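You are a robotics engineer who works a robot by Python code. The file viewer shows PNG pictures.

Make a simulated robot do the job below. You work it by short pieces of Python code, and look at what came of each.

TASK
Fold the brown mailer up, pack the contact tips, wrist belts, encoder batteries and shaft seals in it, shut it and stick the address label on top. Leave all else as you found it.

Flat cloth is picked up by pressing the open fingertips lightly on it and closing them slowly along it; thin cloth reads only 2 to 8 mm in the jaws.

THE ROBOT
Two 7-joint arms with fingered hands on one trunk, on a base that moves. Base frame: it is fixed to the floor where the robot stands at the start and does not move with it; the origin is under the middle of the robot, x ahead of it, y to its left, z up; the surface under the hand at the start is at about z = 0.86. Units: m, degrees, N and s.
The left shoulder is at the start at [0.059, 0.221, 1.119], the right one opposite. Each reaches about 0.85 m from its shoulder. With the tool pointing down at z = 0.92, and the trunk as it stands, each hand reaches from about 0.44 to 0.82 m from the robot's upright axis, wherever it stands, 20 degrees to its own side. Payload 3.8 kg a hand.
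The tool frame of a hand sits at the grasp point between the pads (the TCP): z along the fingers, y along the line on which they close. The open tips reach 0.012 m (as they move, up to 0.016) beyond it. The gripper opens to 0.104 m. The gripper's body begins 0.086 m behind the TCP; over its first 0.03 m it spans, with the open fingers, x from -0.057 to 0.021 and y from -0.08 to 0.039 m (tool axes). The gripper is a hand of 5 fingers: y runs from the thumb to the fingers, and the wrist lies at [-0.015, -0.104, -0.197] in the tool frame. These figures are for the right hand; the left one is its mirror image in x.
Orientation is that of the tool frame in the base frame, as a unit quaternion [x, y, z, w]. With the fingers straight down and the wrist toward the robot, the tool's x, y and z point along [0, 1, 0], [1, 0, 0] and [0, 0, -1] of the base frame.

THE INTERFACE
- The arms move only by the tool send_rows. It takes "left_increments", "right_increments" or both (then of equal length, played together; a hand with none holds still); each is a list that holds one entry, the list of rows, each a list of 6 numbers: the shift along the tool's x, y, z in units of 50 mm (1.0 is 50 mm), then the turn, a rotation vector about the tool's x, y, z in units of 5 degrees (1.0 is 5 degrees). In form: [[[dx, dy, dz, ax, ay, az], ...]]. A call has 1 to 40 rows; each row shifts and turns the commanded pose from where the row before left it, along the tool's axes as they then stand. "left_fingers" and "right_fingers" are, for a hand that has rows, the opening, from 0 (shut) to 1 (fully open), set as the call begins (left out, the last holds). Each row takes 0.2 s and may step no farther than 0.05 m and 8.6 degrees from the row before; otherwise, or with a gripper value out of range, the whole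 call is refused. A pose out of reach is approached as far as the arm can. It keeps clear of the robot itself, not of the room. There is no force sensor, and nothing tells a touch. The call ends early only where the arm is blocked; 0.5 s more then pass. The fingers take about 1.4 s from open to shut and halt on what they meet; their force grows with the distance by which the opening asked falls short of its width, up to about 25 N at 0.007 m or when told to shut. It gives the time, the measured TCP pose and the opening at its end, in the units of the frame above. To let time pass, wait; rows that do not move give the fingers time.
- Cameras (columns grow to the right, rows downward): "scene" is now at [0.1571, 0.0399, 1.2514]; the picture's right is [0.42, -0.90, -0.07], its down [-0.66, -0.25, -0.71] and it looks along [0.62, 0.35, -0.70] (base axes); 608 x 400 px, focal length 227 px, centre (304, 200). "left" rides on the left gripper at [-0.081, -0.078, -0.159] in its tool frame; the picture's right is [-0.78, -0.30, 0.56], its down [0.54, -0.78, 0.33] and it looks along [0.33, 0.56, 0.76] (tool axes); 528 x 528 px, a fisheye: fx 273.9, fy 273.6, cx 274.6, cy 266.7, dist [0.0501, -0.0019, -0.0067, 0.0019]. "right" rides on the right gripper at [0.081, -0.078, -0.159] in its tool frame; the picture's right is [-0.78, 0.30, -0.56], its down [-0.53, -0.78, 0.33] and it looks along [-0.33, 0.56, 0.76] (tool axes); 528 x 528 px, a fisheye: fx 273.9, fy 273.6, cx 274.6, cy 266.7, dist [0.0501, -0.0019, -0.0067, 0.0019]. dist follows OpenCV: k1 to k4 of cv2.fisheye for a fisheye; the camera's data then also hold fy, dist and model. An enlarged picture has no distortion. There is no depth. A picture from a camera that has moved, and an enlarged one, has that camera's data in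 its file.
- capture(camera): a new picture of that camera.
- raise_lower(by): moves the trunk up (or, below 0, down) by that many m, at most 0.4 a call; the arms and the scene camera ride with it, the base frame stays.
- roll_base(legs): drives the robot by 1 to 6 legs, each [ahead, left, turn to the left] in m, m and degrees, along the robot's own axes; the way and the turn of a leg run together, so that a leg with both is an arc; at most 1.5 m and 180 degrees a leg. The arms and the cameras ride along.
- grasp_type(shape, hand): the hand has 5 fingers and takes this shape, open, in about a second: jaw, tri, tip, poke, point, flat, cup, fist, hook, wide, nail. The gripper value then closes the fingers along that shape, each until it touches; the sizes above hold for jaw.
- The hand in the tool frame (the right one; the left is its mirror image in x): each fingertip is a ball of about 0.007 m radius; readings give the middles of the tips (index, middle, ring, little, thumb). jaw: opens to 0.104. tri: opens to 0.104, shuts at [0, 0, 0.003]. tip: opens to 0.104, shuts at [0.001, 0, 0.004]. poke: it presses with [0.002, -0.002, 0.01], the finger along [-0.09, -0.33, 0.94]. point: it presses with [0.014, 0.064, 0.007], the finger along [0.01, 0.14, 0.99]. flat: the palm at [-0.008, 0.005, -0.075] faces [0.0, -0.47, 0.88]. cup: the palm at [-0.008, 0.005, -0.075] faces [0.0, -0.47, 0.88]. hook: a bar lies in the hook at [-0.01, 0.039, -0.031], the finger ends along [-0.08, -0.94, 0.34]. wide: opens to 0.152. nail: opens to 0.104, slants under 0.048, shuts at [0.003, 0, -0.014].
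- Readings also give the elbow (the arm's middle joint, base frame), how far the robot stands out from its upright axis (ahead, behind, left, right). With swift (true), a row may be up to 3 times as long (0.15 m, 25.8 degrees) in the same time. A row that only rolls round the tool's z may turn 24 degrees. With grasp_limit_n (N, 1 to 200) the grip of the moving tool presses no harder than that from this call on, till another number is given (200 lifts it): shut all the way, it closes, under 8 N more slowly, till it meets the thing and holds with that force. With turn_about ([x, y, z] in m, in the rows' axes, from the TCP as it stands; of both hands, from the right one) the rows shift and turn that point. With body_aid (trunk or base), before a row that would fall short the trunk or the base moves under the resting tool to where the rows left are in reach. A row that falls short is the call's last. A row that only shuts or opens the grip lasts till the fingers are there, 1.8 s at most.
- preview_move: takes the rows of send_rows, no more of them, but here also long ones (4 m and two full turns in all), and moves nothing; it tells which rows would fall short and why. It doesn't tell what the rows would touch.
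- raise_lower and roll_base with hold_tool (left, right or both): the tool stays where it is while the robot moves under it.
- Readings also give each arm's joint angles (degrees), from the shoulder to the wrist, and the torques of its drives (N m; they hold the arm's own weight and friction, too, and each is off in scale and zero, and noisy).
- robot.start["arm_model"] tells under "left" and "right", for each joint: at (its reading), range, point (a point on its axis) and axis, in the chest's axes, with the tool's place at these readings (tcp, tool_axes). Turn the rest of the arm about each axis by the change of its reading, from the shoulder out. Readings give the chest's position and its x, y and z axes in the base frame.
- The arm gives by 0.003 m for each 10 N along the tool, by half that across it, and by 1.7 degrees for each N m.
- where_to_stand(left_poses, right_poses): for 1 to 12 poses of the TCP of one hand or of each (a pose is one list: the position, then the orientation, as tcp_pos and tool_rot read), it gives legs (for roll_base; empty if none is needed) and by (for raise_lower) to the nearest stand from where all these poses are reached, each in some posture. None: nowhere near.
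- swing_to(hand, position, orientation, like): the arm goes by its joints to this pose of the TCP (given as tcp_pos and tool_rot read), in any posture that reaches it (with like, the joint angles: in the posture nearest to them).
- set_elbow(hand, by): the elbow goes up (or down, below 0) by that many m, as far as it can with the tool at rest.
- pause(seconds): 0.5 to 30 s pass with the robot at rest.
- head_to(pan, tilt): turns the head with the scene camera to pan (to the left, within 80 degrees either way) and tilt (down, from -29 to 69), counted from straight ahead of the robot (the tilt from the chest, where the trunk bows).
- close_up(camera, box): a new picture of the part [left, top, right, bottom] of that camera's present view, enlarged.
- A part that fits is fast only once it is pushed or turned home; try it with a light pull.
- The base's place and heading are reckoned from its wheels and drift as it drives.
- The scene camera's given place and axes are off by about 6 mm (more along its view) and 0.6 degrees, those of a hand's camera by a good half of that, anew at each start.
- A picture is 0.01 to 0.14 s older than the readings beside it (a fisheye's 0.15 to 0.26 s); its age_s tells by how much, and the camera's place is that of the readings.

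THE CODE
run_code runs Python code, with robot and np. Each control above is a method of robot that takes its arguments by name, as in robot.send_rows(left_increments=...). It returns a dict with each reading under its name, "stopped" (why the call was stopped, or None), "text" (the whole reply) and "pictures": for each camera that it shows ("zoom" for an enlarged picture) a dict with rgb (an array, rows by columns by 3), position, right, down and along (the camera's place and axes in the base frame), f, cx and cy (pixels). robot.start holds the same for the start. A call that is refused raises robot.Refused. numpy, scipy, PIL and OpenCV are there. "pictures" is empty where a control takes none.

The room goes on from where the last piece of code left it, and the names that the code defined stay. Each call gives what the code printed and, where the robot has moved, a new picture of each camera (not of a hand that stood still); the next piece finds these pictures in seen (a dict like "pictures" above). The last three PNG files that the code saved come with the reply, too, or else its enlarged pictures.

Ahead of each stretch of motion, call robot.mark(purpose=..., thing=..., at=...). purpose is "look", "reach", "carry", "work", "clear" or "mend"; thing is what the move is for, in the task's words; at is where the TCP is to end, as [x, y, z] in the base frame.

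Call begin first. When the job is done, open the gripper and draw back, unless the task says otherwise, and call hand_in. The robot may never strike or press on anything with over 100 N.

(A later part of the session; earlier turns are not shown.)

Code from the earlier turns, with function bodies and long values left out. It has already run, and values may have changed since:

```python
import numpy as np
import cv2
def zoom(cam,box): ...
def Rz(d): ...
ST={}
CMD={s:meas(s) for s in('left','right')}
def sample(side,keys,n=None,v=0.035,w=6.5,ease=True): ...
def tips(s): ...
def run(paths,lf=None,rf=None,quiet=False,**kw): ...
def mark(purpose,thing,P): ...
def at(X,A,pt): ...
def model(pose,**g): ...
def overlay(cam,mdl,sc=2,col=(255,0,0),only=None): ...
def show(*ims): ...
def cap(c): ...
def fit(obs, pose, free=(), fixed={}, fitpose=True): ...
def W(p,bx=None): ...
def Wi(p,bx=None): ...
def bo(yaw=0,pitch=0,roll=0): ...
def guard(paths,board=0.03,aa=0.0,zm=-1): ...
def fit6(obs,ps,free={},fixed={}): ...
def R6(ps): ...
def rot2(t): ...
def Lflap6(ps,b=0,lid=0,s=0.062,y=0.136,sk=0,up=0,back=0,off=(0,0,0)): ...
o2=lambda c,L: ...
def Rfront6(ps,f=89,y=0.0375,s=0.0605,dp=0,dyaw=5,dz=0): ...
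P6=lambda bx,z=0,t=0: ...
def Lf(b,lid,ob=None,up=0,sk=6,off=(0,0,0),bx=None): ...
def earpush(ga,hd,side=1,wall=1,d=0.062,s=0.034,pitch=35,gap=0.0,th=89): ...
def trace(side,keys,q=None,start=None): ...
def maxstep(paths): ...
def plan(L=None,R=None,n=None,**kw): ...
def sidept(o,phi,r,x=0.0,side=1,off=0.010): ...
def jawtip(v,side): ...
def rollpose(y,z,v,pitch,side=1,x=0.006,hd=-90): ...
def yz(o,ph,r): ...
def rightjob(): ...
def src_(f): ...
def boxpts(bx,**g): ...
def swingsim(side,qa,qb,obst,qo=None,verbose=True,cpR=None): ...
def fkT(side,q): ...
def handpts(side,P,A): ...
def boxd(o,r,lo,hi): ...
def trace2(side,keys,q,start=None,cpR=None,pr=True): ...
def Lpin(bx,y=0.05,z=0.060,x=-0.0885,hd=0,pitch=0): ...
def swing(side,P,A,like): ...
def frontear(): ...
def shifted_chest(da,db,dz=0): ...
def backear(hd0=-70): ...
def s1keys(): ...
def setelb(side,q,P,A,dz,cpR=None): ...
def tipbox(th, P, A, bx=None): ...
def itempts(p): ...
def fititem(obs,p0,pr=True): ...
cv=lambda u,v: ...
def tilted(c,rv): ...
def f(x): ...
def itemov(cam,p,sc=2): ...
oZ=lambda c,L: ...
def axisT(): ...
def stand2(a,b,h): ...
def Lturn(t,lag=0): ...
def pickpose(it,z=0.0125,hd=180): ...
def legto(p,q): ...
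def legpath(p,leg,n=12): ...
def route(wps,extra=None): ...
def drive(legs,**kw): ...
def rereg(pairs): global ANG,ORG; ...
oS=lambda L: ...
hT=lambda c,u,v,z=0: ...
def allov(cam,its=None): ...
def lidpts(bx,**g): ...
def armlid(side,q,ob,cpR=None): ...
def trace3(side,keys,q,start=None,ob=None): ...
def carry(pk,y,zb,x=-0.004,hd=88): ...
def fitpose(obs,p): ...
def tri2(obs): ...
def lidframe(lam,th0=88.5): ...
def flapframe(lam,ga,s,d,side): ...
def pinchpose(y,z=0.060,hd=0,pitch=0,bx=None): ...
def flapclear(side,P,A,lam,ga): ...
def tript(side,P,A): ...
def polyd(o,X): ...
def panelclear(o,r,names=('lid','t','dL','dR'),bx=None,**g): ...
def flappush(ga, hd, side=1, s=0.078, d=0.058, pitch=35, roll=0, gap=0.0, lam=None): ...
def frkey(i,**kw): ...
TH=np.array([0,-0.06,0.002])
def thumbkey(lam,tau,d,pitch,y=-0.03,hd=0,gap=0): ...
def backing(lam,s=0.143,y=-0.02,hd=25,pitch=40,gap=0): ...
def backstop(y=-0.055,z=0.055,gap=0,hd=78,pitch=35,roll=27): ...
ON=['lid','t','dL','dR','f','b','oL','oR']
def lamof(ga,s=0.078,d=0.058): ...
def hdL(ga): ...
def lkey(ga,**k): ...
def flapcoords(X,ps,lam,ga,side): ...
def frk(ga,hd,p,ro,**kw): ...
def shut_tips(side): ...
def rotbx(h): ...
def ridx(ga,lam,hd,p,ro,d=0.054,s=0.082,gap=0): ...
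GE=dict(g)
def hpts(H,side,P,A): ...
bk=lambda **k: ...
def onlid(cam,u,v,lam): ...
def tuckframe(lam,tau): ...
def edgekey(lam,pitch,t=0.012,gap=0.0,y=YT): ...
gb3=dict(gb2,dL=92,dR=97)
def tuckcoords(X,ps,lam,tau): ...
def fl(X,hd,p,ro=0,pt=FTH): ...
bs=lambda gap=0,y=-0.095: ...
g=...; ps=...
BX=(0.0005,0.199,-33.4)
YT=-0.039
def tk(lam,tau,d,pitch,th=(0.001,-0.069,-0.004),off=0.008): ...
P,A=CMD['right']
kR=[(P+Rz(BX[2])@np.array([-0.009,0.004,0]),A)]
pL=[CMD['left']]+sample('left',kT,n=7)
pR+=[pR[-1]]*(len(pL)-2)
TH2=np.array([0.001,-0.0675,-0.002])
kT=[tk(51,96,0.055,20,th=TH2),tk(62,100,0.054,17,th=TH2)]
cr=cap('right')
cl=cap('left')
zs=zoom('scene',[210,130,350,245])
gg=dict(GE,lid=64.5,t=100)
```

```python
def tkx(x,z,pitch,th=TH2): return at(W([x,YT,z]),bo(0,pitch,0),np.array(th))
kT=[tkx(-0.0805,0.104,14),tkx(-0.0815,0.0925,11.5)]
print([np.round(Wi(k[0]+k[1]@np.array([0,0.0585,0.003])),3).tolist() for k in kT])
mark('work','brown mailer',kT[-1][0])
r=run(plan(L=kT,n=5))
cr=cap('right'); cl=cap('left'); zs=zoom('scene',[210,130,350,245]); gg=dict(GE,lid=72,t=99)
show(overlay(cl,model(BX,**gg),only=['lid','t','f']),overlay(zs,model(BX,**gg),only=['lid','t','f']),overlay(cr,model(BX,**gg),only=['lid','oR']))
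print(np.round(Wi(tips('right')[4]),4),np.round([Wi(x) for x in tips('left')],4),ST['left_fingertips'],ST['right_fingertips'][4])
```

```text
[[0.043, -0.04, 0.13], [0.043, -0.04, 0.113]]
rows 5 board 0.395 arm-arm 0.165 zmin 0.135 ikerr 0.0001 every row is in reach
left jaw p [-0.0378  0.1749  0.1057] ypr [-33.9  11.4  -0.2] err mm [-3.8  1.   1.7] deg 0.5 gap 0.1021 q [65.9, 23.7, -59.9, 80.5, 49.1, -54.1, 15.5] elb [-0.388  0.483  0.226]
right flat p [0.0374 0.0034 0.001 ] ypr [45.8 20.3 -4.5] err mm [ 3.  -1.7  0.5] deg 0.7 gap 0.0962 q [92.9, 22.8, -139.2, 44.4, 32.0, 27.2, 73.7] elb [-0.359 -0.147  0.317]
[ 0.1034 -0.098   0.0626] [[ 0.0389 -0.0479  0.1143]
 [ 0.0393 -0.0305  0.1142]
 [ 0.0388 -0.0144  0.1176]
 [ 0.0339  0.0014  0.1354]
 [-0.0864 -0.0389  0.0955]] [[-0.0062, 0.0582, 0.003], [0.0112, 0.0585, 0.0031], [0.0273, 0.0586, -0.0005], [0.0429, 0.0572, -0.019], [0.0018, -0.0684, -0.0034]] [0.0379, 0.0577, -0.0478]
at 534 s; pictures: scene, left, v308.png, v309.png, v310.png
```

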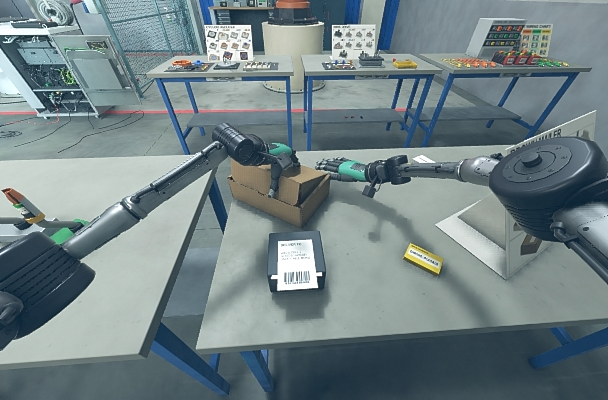

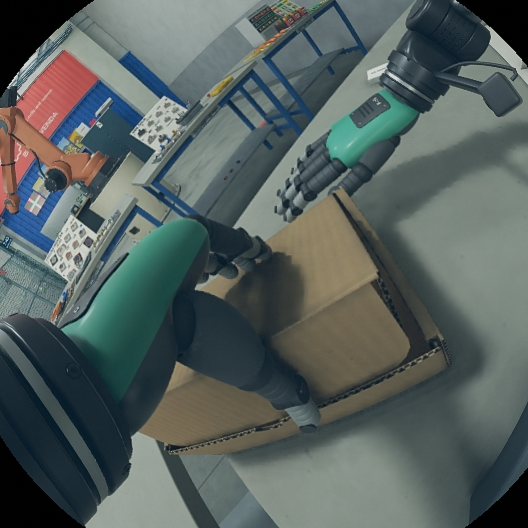

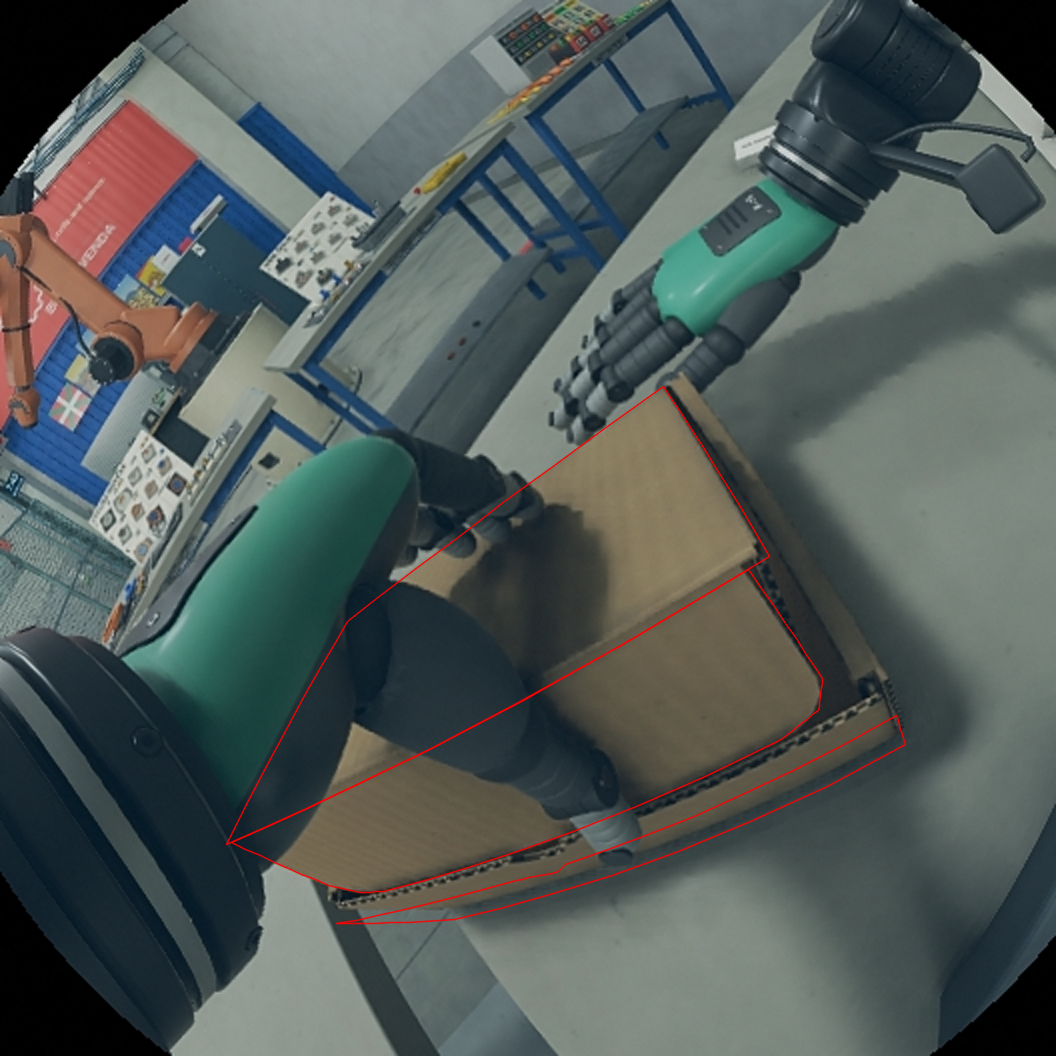

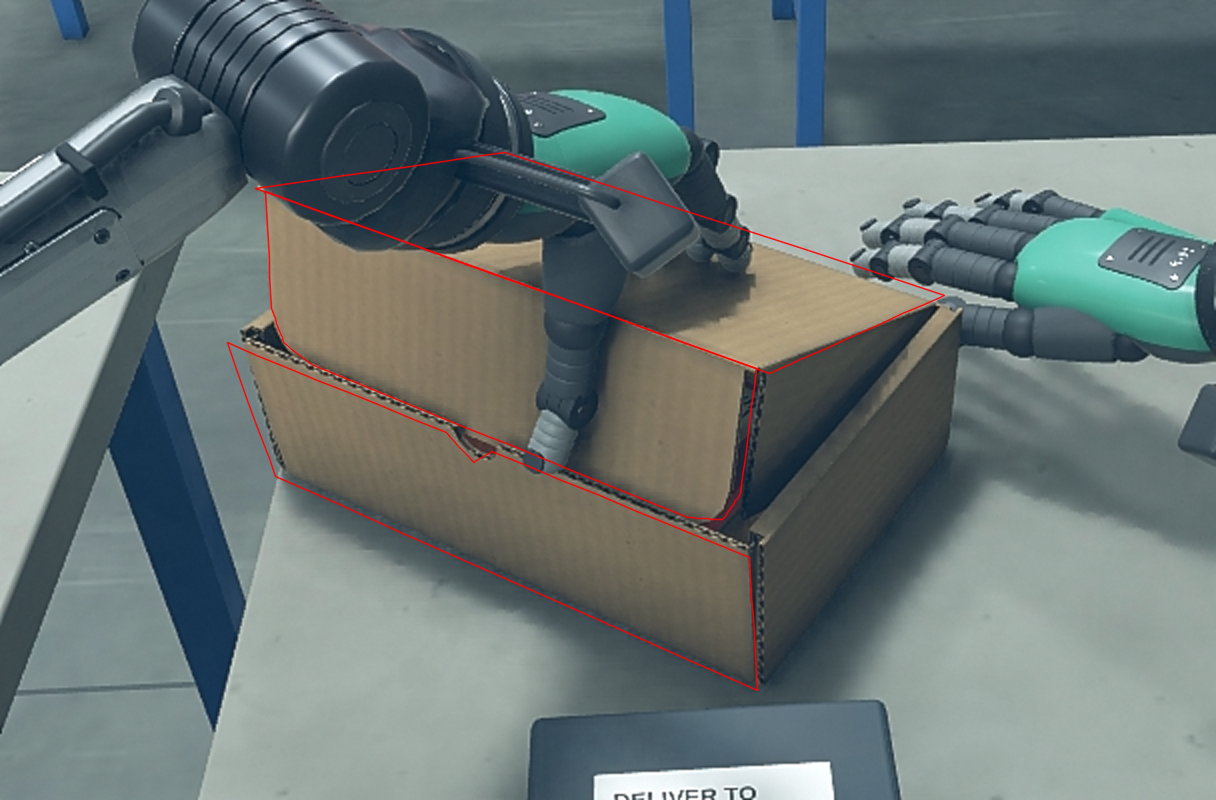

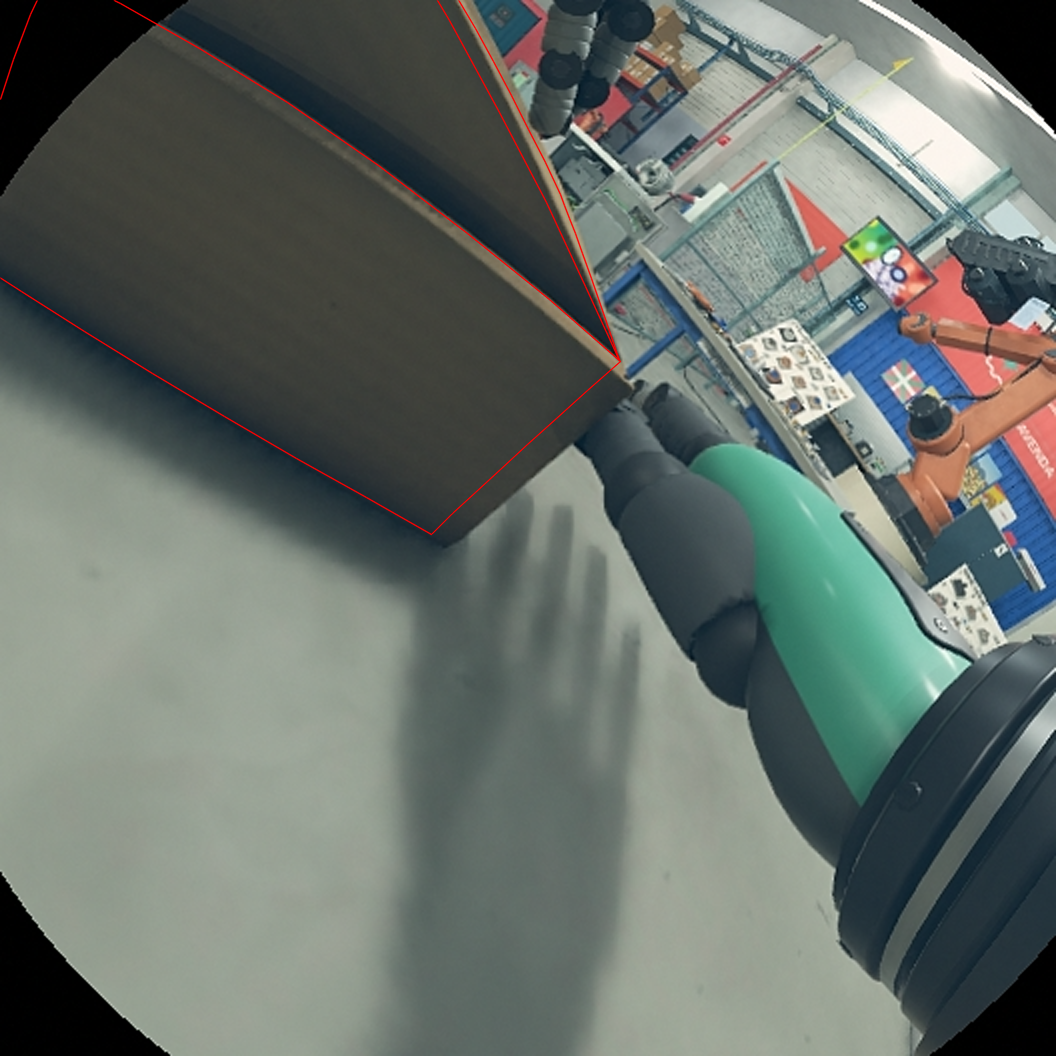

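```python
z1=zoom('left',[340,300,460,420]); z2=zoom('left',[150,380,290,480]); z3=zoom('scene',[222,165,312,225])
show(*[cv2.resize(z['rgb'],None,fx=2,fy=2,interpolation=cv2.INTER_CUBIC) for z in(z1,z2,z3)])
```

```text
at 534 s; pictures: v311.png, v312.png, v313.png
```

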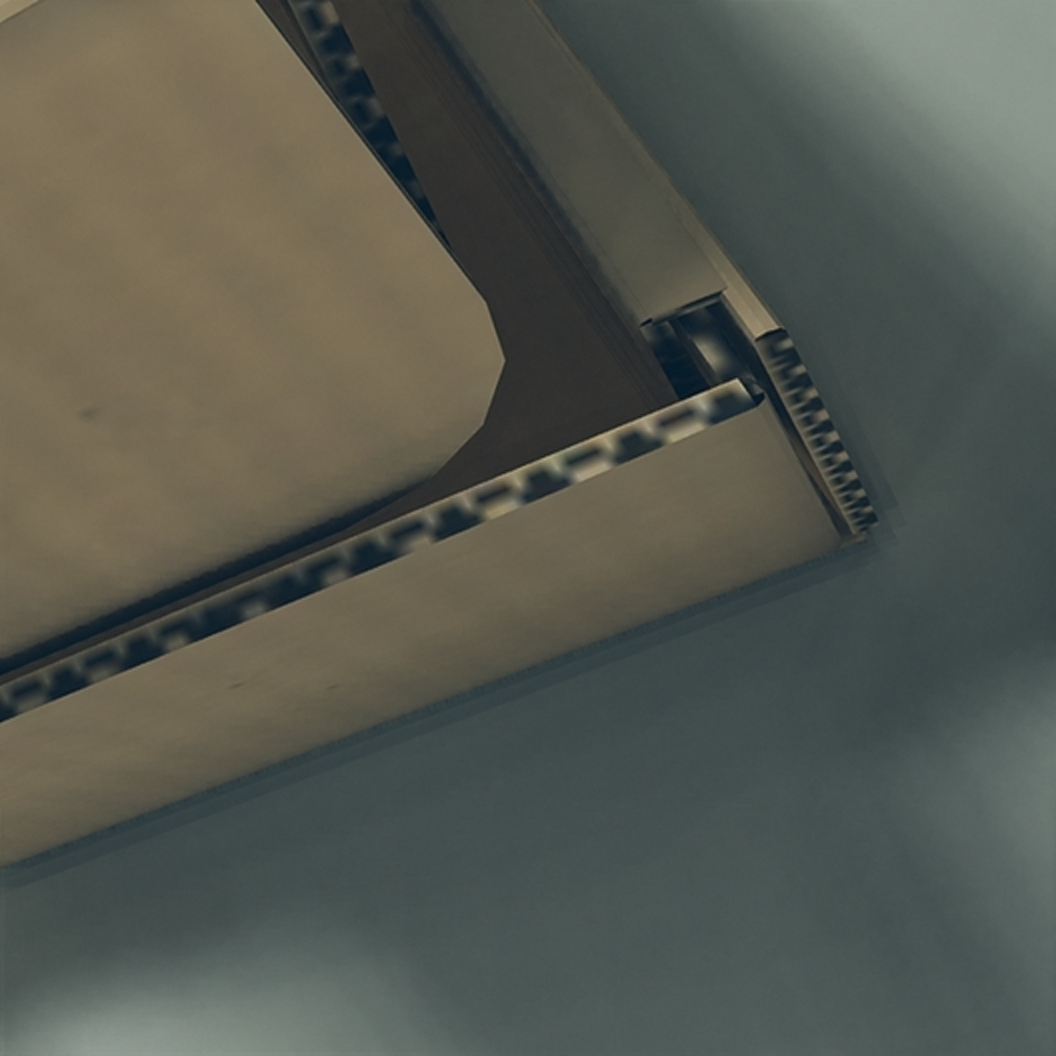

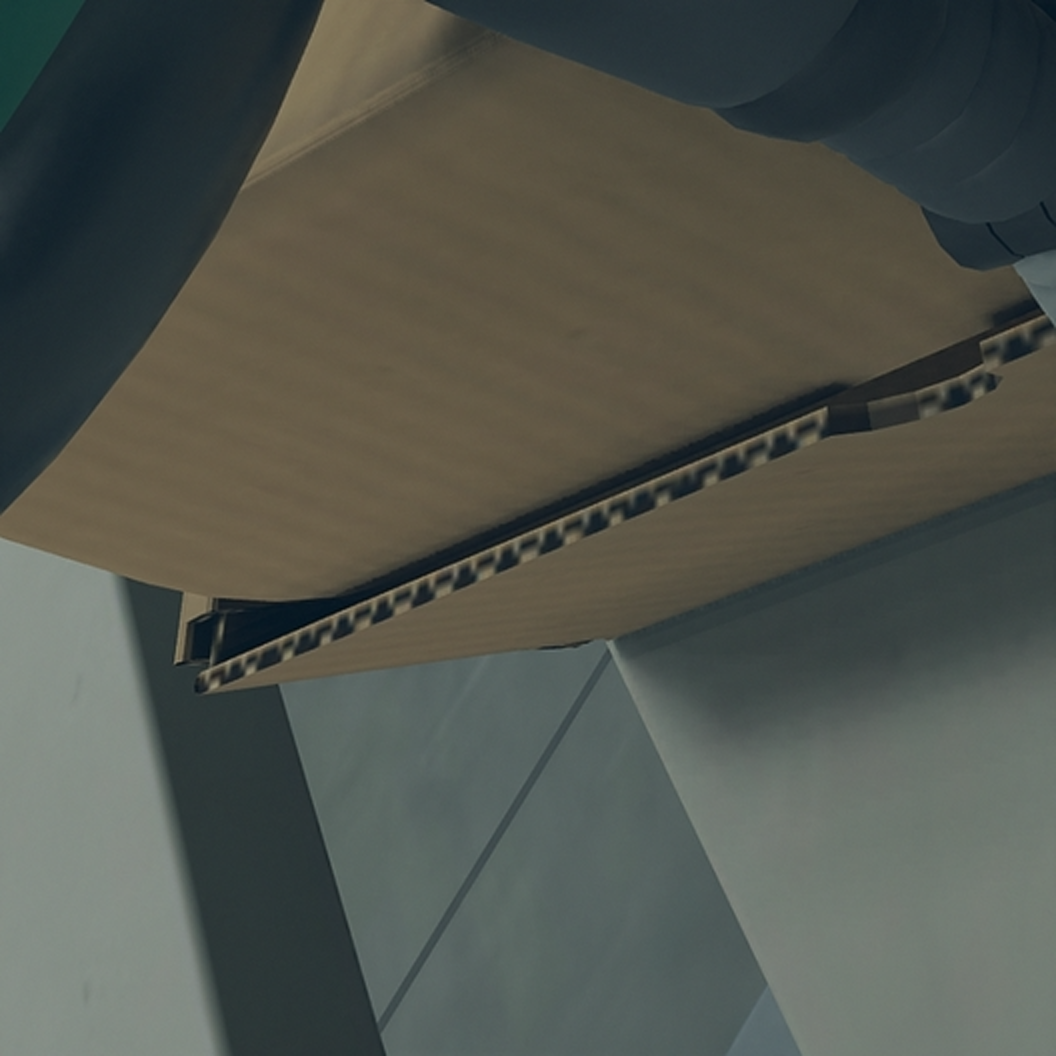

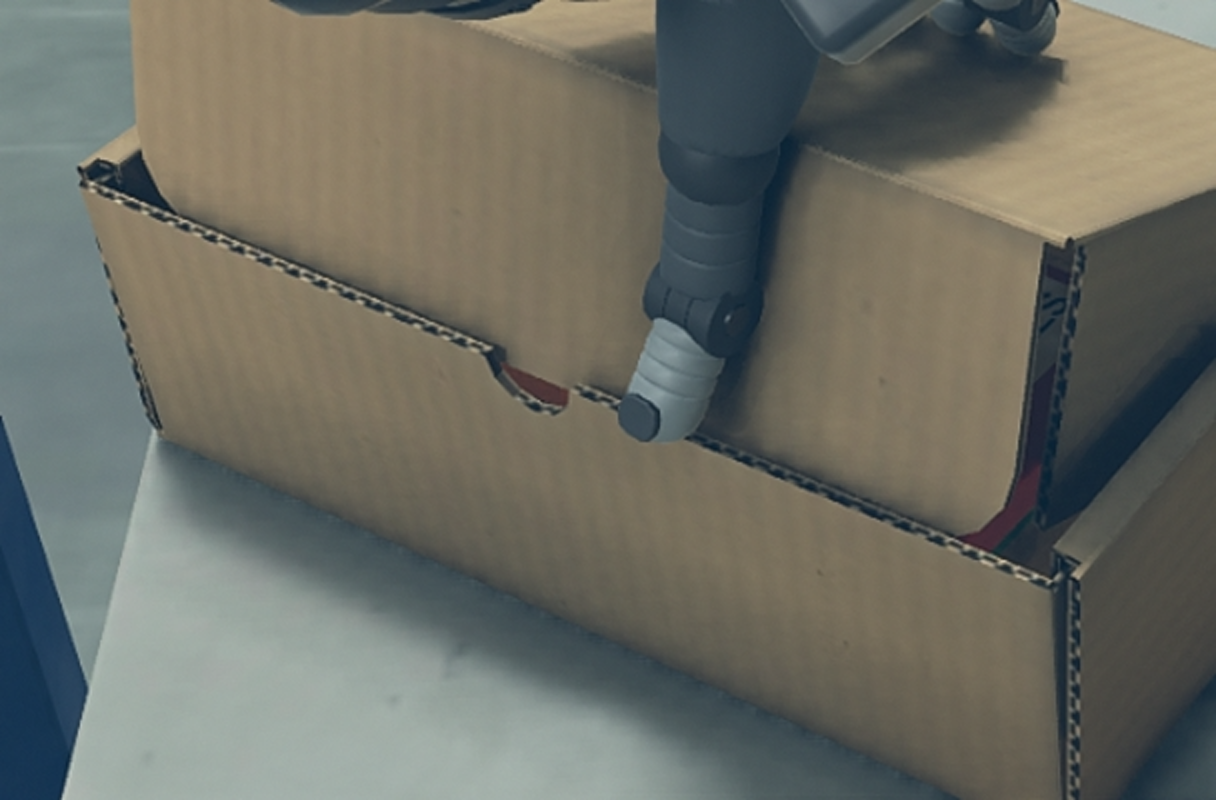

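```python
FM=np.array([0.002,0.0584,0.003])
def fk_(x,z,pitch): return at(W([x,YT,z]),bo(0,pitch,0),FM)
kT=[fk_(0.040,0.108,8.5),fk_(0.035,0.099,3.5),fk_(0.030,0.088,-3.5)]
print([np.round(Wi(k[0]+k[1]@TH),4).tolist() for k in kT])
mark('work','brown mailer',kT[-1][0])
r=run(plan(L=kT,n=8))
cr=cap('right'); cl=cap('left'); zs=zoom('scene',[210,130,350,245])
show(*[cv2.resize(z['rgb'],None,fx=2,fy=2,interpolation=cv2.INTER_CUBIC) for z in(cl,zs,cr)])
print(np.round(Wi(tips('right')[4]),4),np.round([Wi(x) for x in tips('left')],4),ST['left_fingertips'],ST['right_fingertips'][4])
```

```text
[[-0.0772, -0.041, 0.0915], [-0.0832, -0.041, 0.0928], [-0.0881, -0.041, 0.0962]]
rows 8 board 0.38 arm-arm 0.158 zmin 0.13 ikerr 0.0 every row is in reach
left jaw p [-0.0472  0.1782  0.0957] ypr [-33.5  -3.    0.1] err mm [-1.6 -2.1  1.1] deg 0.5 gap 0.1023 q [71.9, 16.9, -61.7, 69.7, 55.3, -67.4, 11.3] elb [-0.371  0.45   0.251]
right flat p [0.0363 0.0058 0.    ] ypr [46.2 20.2 -5.1] err mm [ 1.9  0.7 -0.5] deg 0.2 gap 0.0962 q [93.0, 22.9, -138.8, 45.1, 31.9, 26.8, 72.8] elb [-0.36  -0.146  0.317]
[ 0.092  -0.0981  0.059 ] [[ 0.0268 -0.0497  0.089 ]
 [ 0.028  -0.0328  0.0892]
 [ 0.0303 -0.0165  0.0931]
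 [ 0.0299 -0.0009  0.1117]
 [-0.0874 -0.0434  0.0967]] [[-0.0059, 0.0554, 0.0038], [0.011, 0.0566, 0.0035], [0.0273, 0.0586, -0.0005], [0.0429, 0.0572, -0.019], [0.0001, -0.059, 0.0021]] [0.0459, 0.0545, -0.0474]
at 536 s; pictures: scene, left, v314.png, v315.png, v316.png
```

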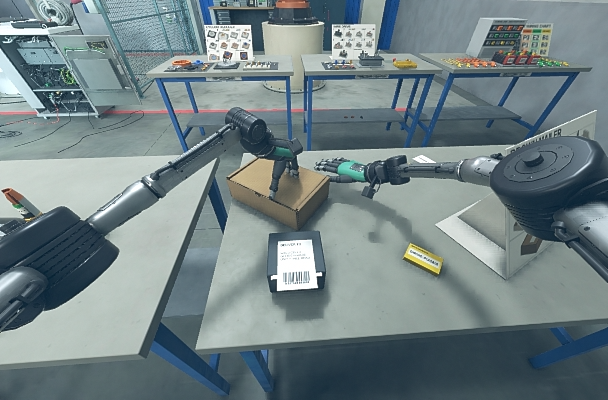

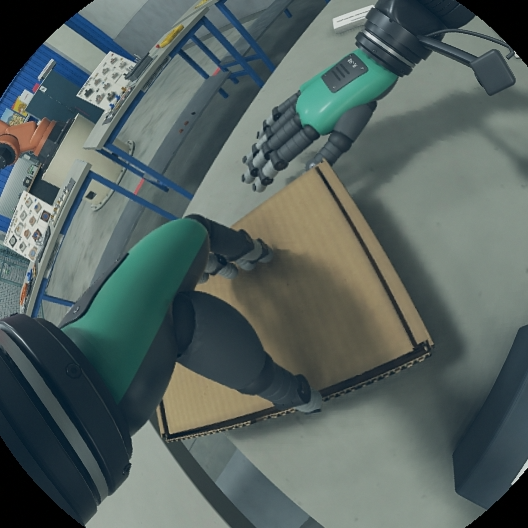

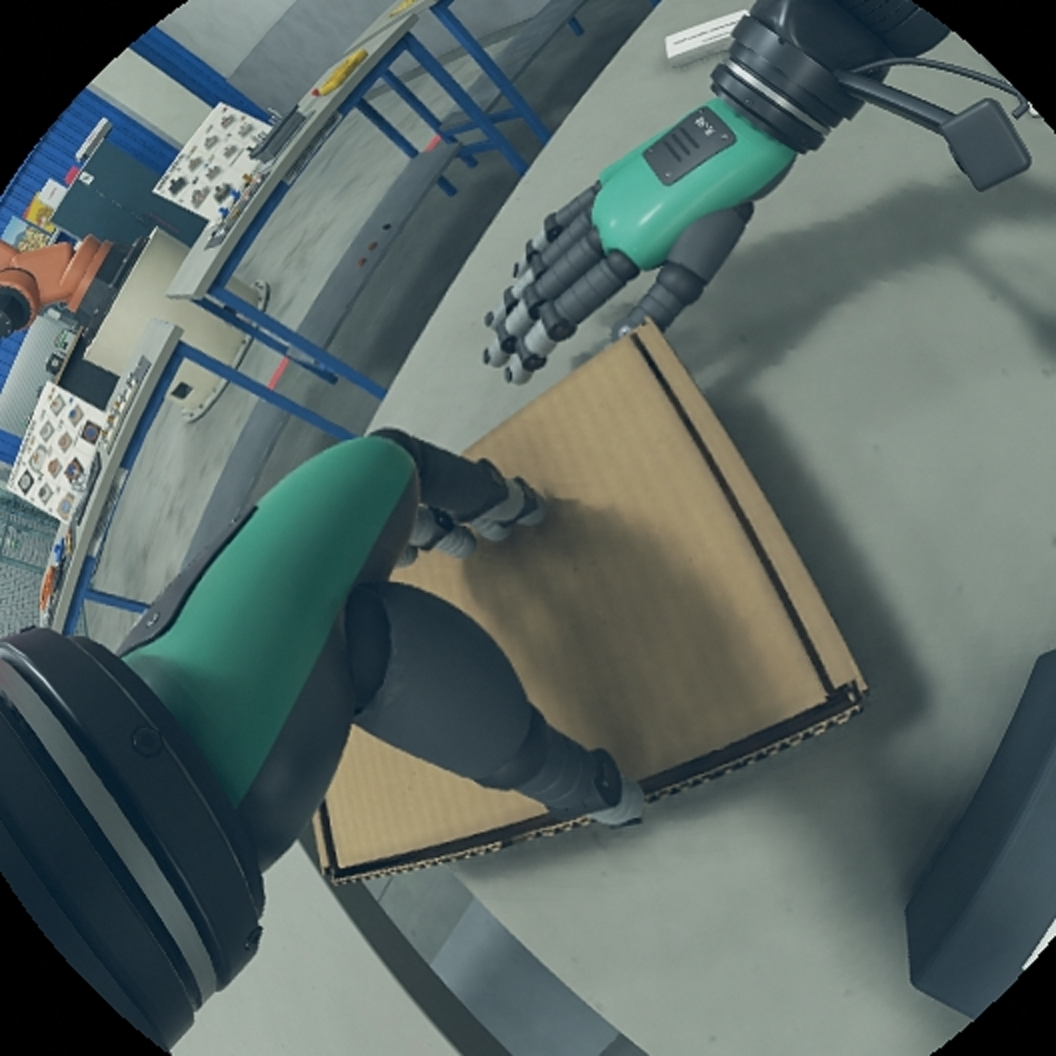

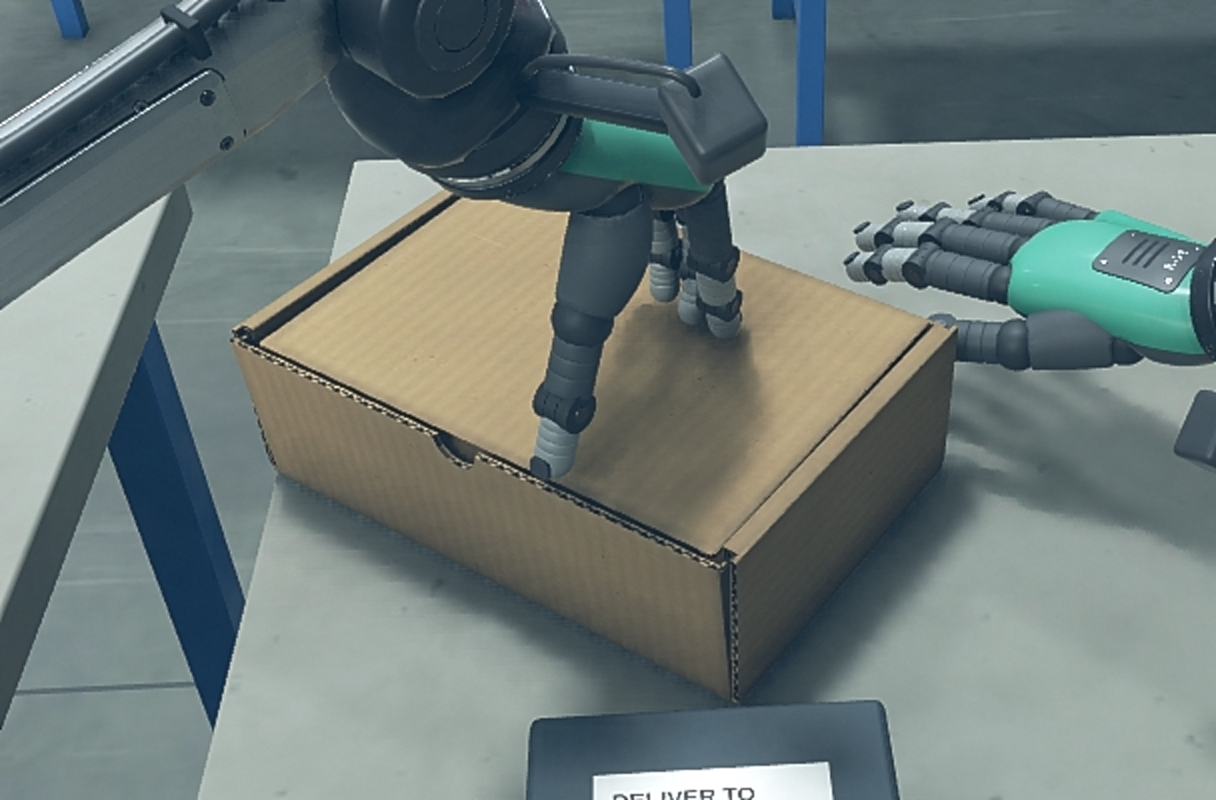

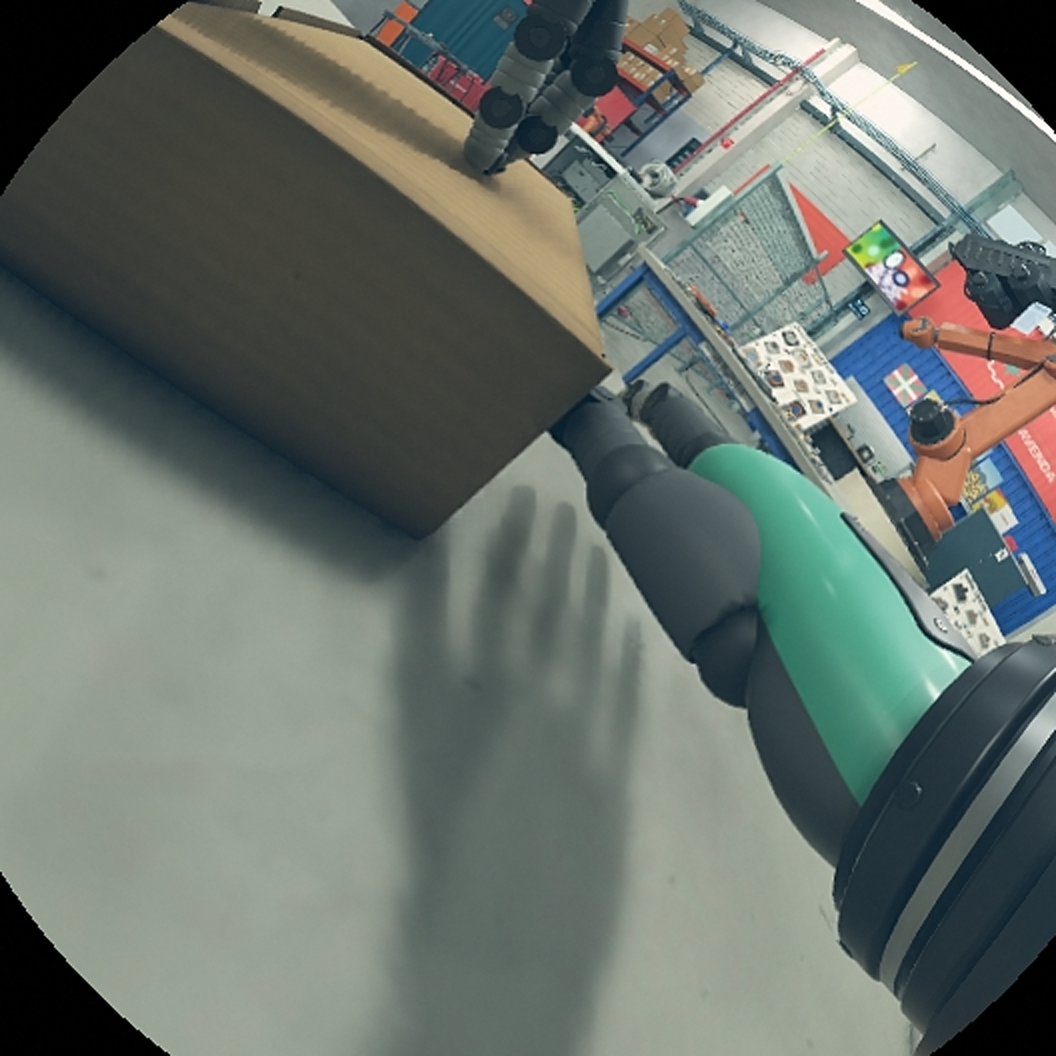

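```python
P,A=CMD['left']
mark('clear','brown mailer',P+[0,0,0.06])
pL=[(P-[0,0,0.0015],A),(P-[0,0,0.0015],A),(P+[0,0,0.002],A),(P+[0,0,0.008],A)]+[(P+Rz(BX[2])@np.array([-0.02*t,0,0.008+0.055*t]),bo(0,-3.5+14*t,0)) for t in(0.25,0.6,0.88,1)]
r=run(guard({'left':pL}))
cr=cap('right'); cl=cap('left'); zs=zoom('scene',[210,130,350,245])
show(*[cv2.resize(z['rgb'],None,fx=2,fy=2,interpolation=cv2.INTER_CUBIC) for z in(cl,zs,cr)])
```

```text
rows 8 board 0.38 arm-arm 0.156 zmin 0.129 ikerr 0.0001 every row is in reach
left jaw p [-0.0641  0.1909  0.1576] ypr [-33.6  10.4   0.2] err mm [-1.8 -0.3  0. ] deg 0.3 gap 0.098 q [68.5, 28.8, -57.7, 90.7, 51.4, -62.6, 19.1] elb [-0.391  0.51   0.244]
right flat p [ 0.0367  0.0056 -0.0002] ypr [46.3 20.2 -5.1] err mm [ 2.4  0.5 -0.7] deg 0.3 gap 0.0962 q [93.0, 22.9, -138.8, 45.0, 31.9, 26.8, 72.7] elb [-0.36  -0.146  0.317]
at 538 s; pictures: scene, left, v317.png, v318.png, v319.png
```

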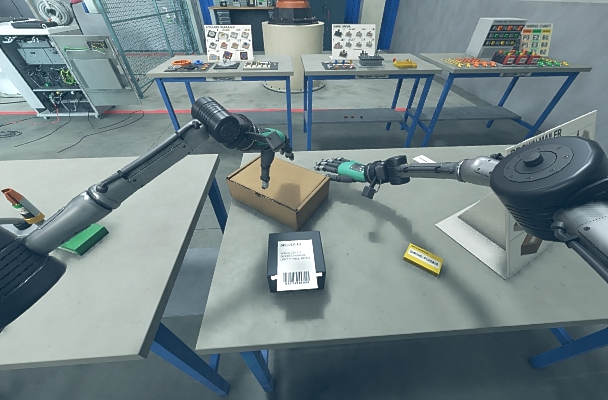

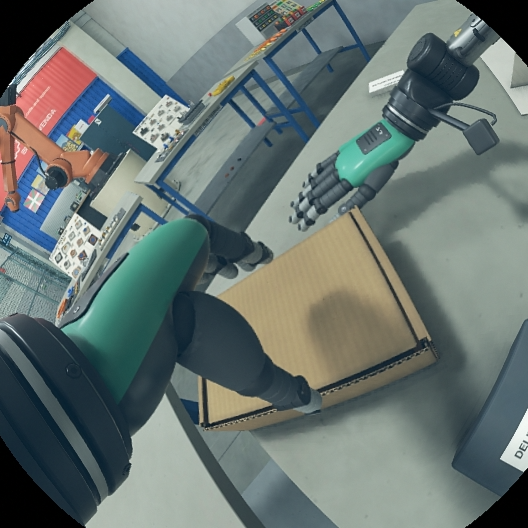

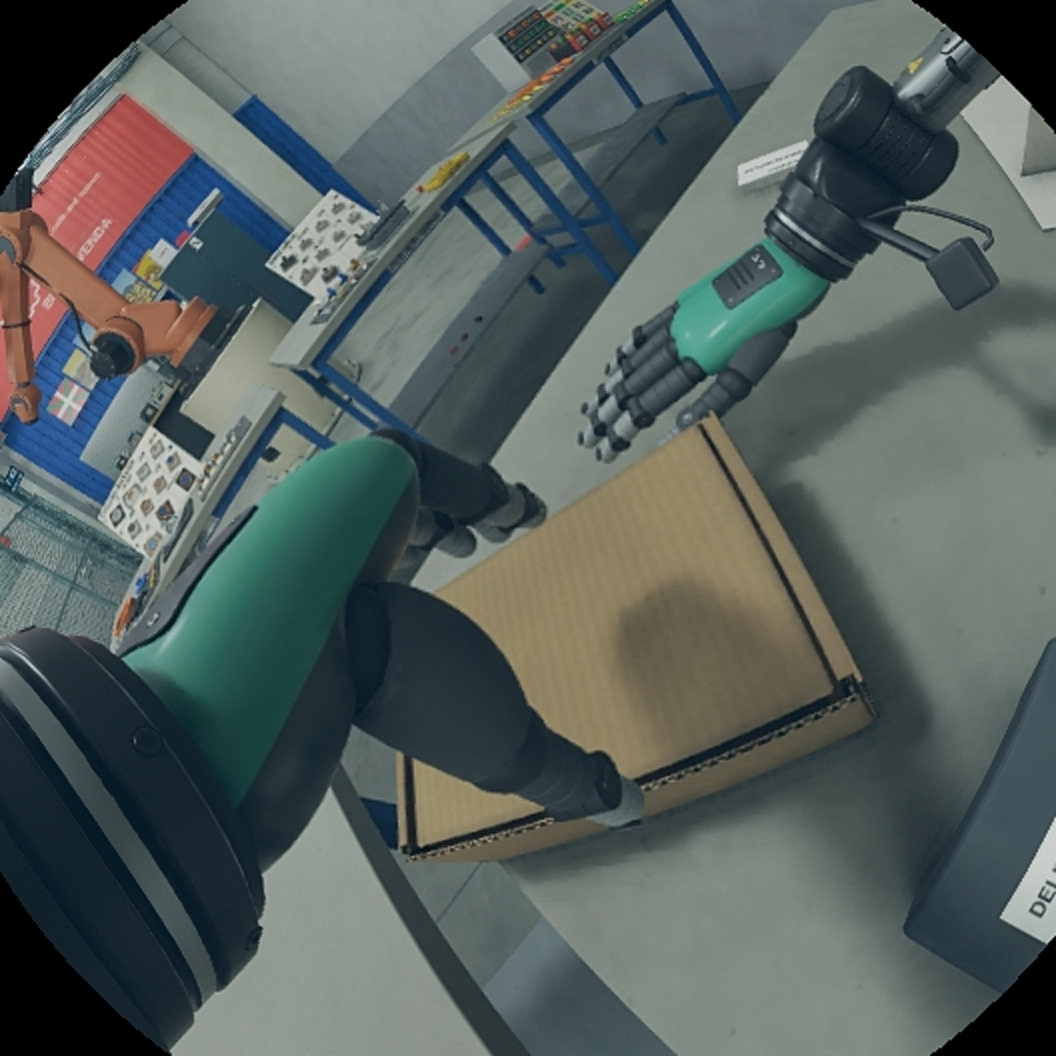

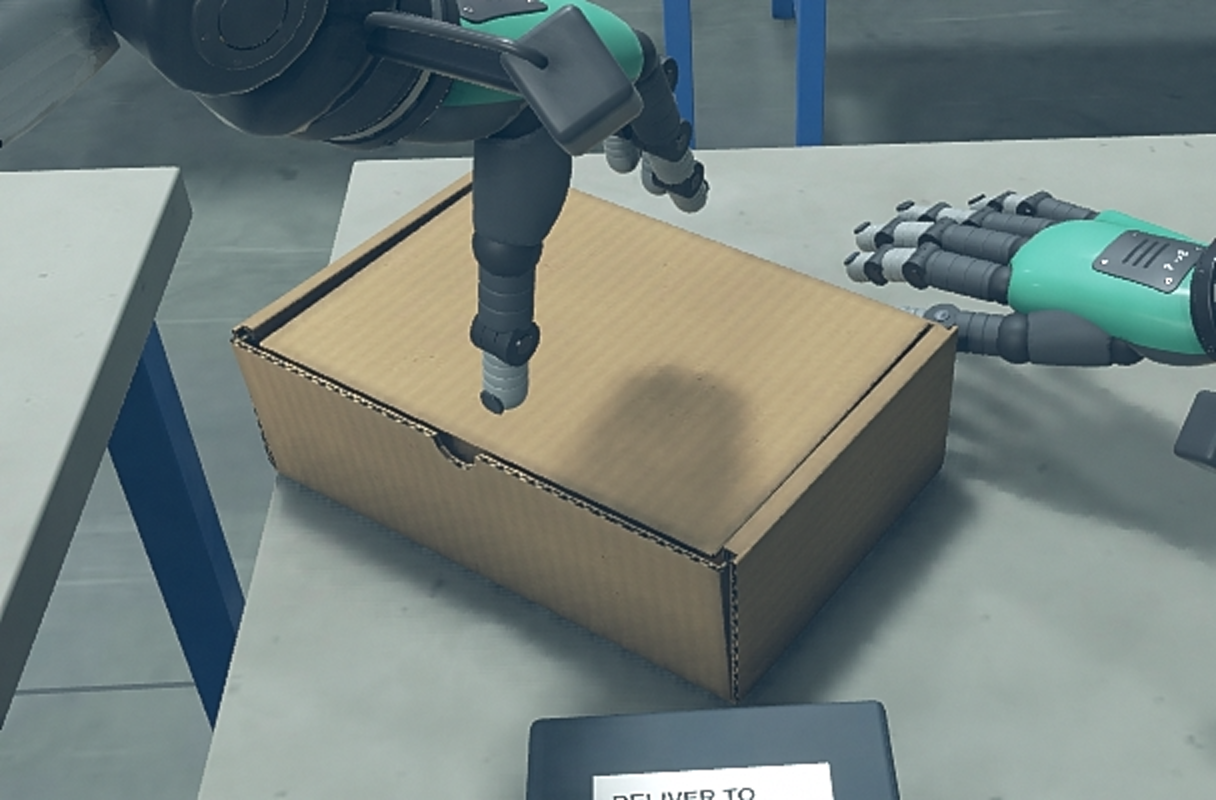

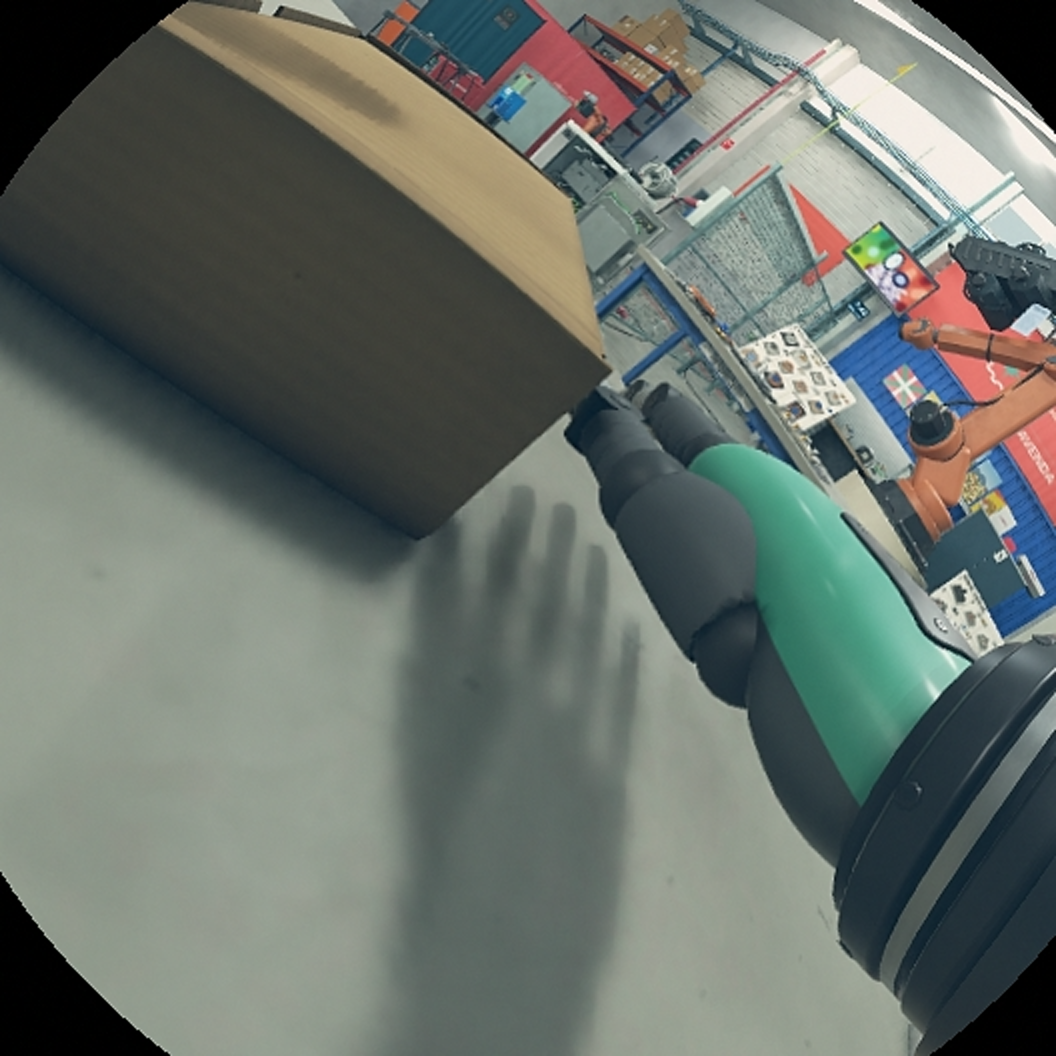

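```python
gc=dict(gb3,t=86)
ps,g=fit(o2(cl,[('f',2,410,856),('f',6,856,697),('base',0,872,715),('lid',2,421,846),('lid',3,836,690),('lid',0,700,420)]),BX,{'lid':95},fixed=gc)
ps2,g2=fit(o2(zs,[('f',2,238,340),('f',6,726,562),('base',0,735,700),('base',1,277,470),('lid',2,263,343),('lid',3,716,554),('lid',0,925,322)]),BX,{'lid':95},fixed=gc)
BX=ps; GC=g
zlab=zoom('scene',[255,220,345,305]); show(cv2.resize(zlab['rgb'],None,fx=2,fy=2,interpolation=cv2.INTER_CUBIC))
print('printer top far corners by left cam',hT(cl,905,932,0.073),hT(cl,1056,640,0.073))
print({k:v for k,v in ST.items() if 'stands' in k or 'out' in k})
```

```text
pose [ -0.0014   0.201  -36.5903] {'f': 86.0, 'b': 86.0, 'efL': 90.0, 'ebL': 90.0, 'oL': 90.0, 'sL': 90.0, 'iL': 90.0, 'efR': 90.0, 'ebR': 90.0, 'oR': 90.0, 'sR': 90.0, 'iR': 90.0, 'dL': 92.0, 'dR': 97.0, 't': 86.0, 'lid': 96.8} res mm [5.  2.5 5.8 6.  4.8 3.6]
pose [ -0.0018   0.2019 -36.4406] {'f': 86.0, 'b': 86.0, 'efL': 90.0, 'ebL': 90.0, 'oL': 90.0, 'sL': 90.0, 'iL': 90.0, 'efR': 90.0, 'ebR': 90.0, 'oR': 90.0, 'sR': 90.0, 'iR': 90.0, 'dL': 92.0, 'dR': 97.0, 't': 86.0, 'lid': 97.5} res mm [7.  3.5 2.  2.8 2.  4.  9. ]
printer top far corners by left cam [-0.2081  0.2173  0.073 ] [-0.2073  0.1005  0.073 ]
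{'stands out': [0.794, 0.356, 0.418, 0.388], "left joints allow a turn about the tool's z of": [90.0, -130.0], "right joints allow a turn about the tool's z of": [130.0, -10.0], 'left hand out of reach, approached as far as the arm can': 'row 1'}
at 538 s; pictures: v320.png
```

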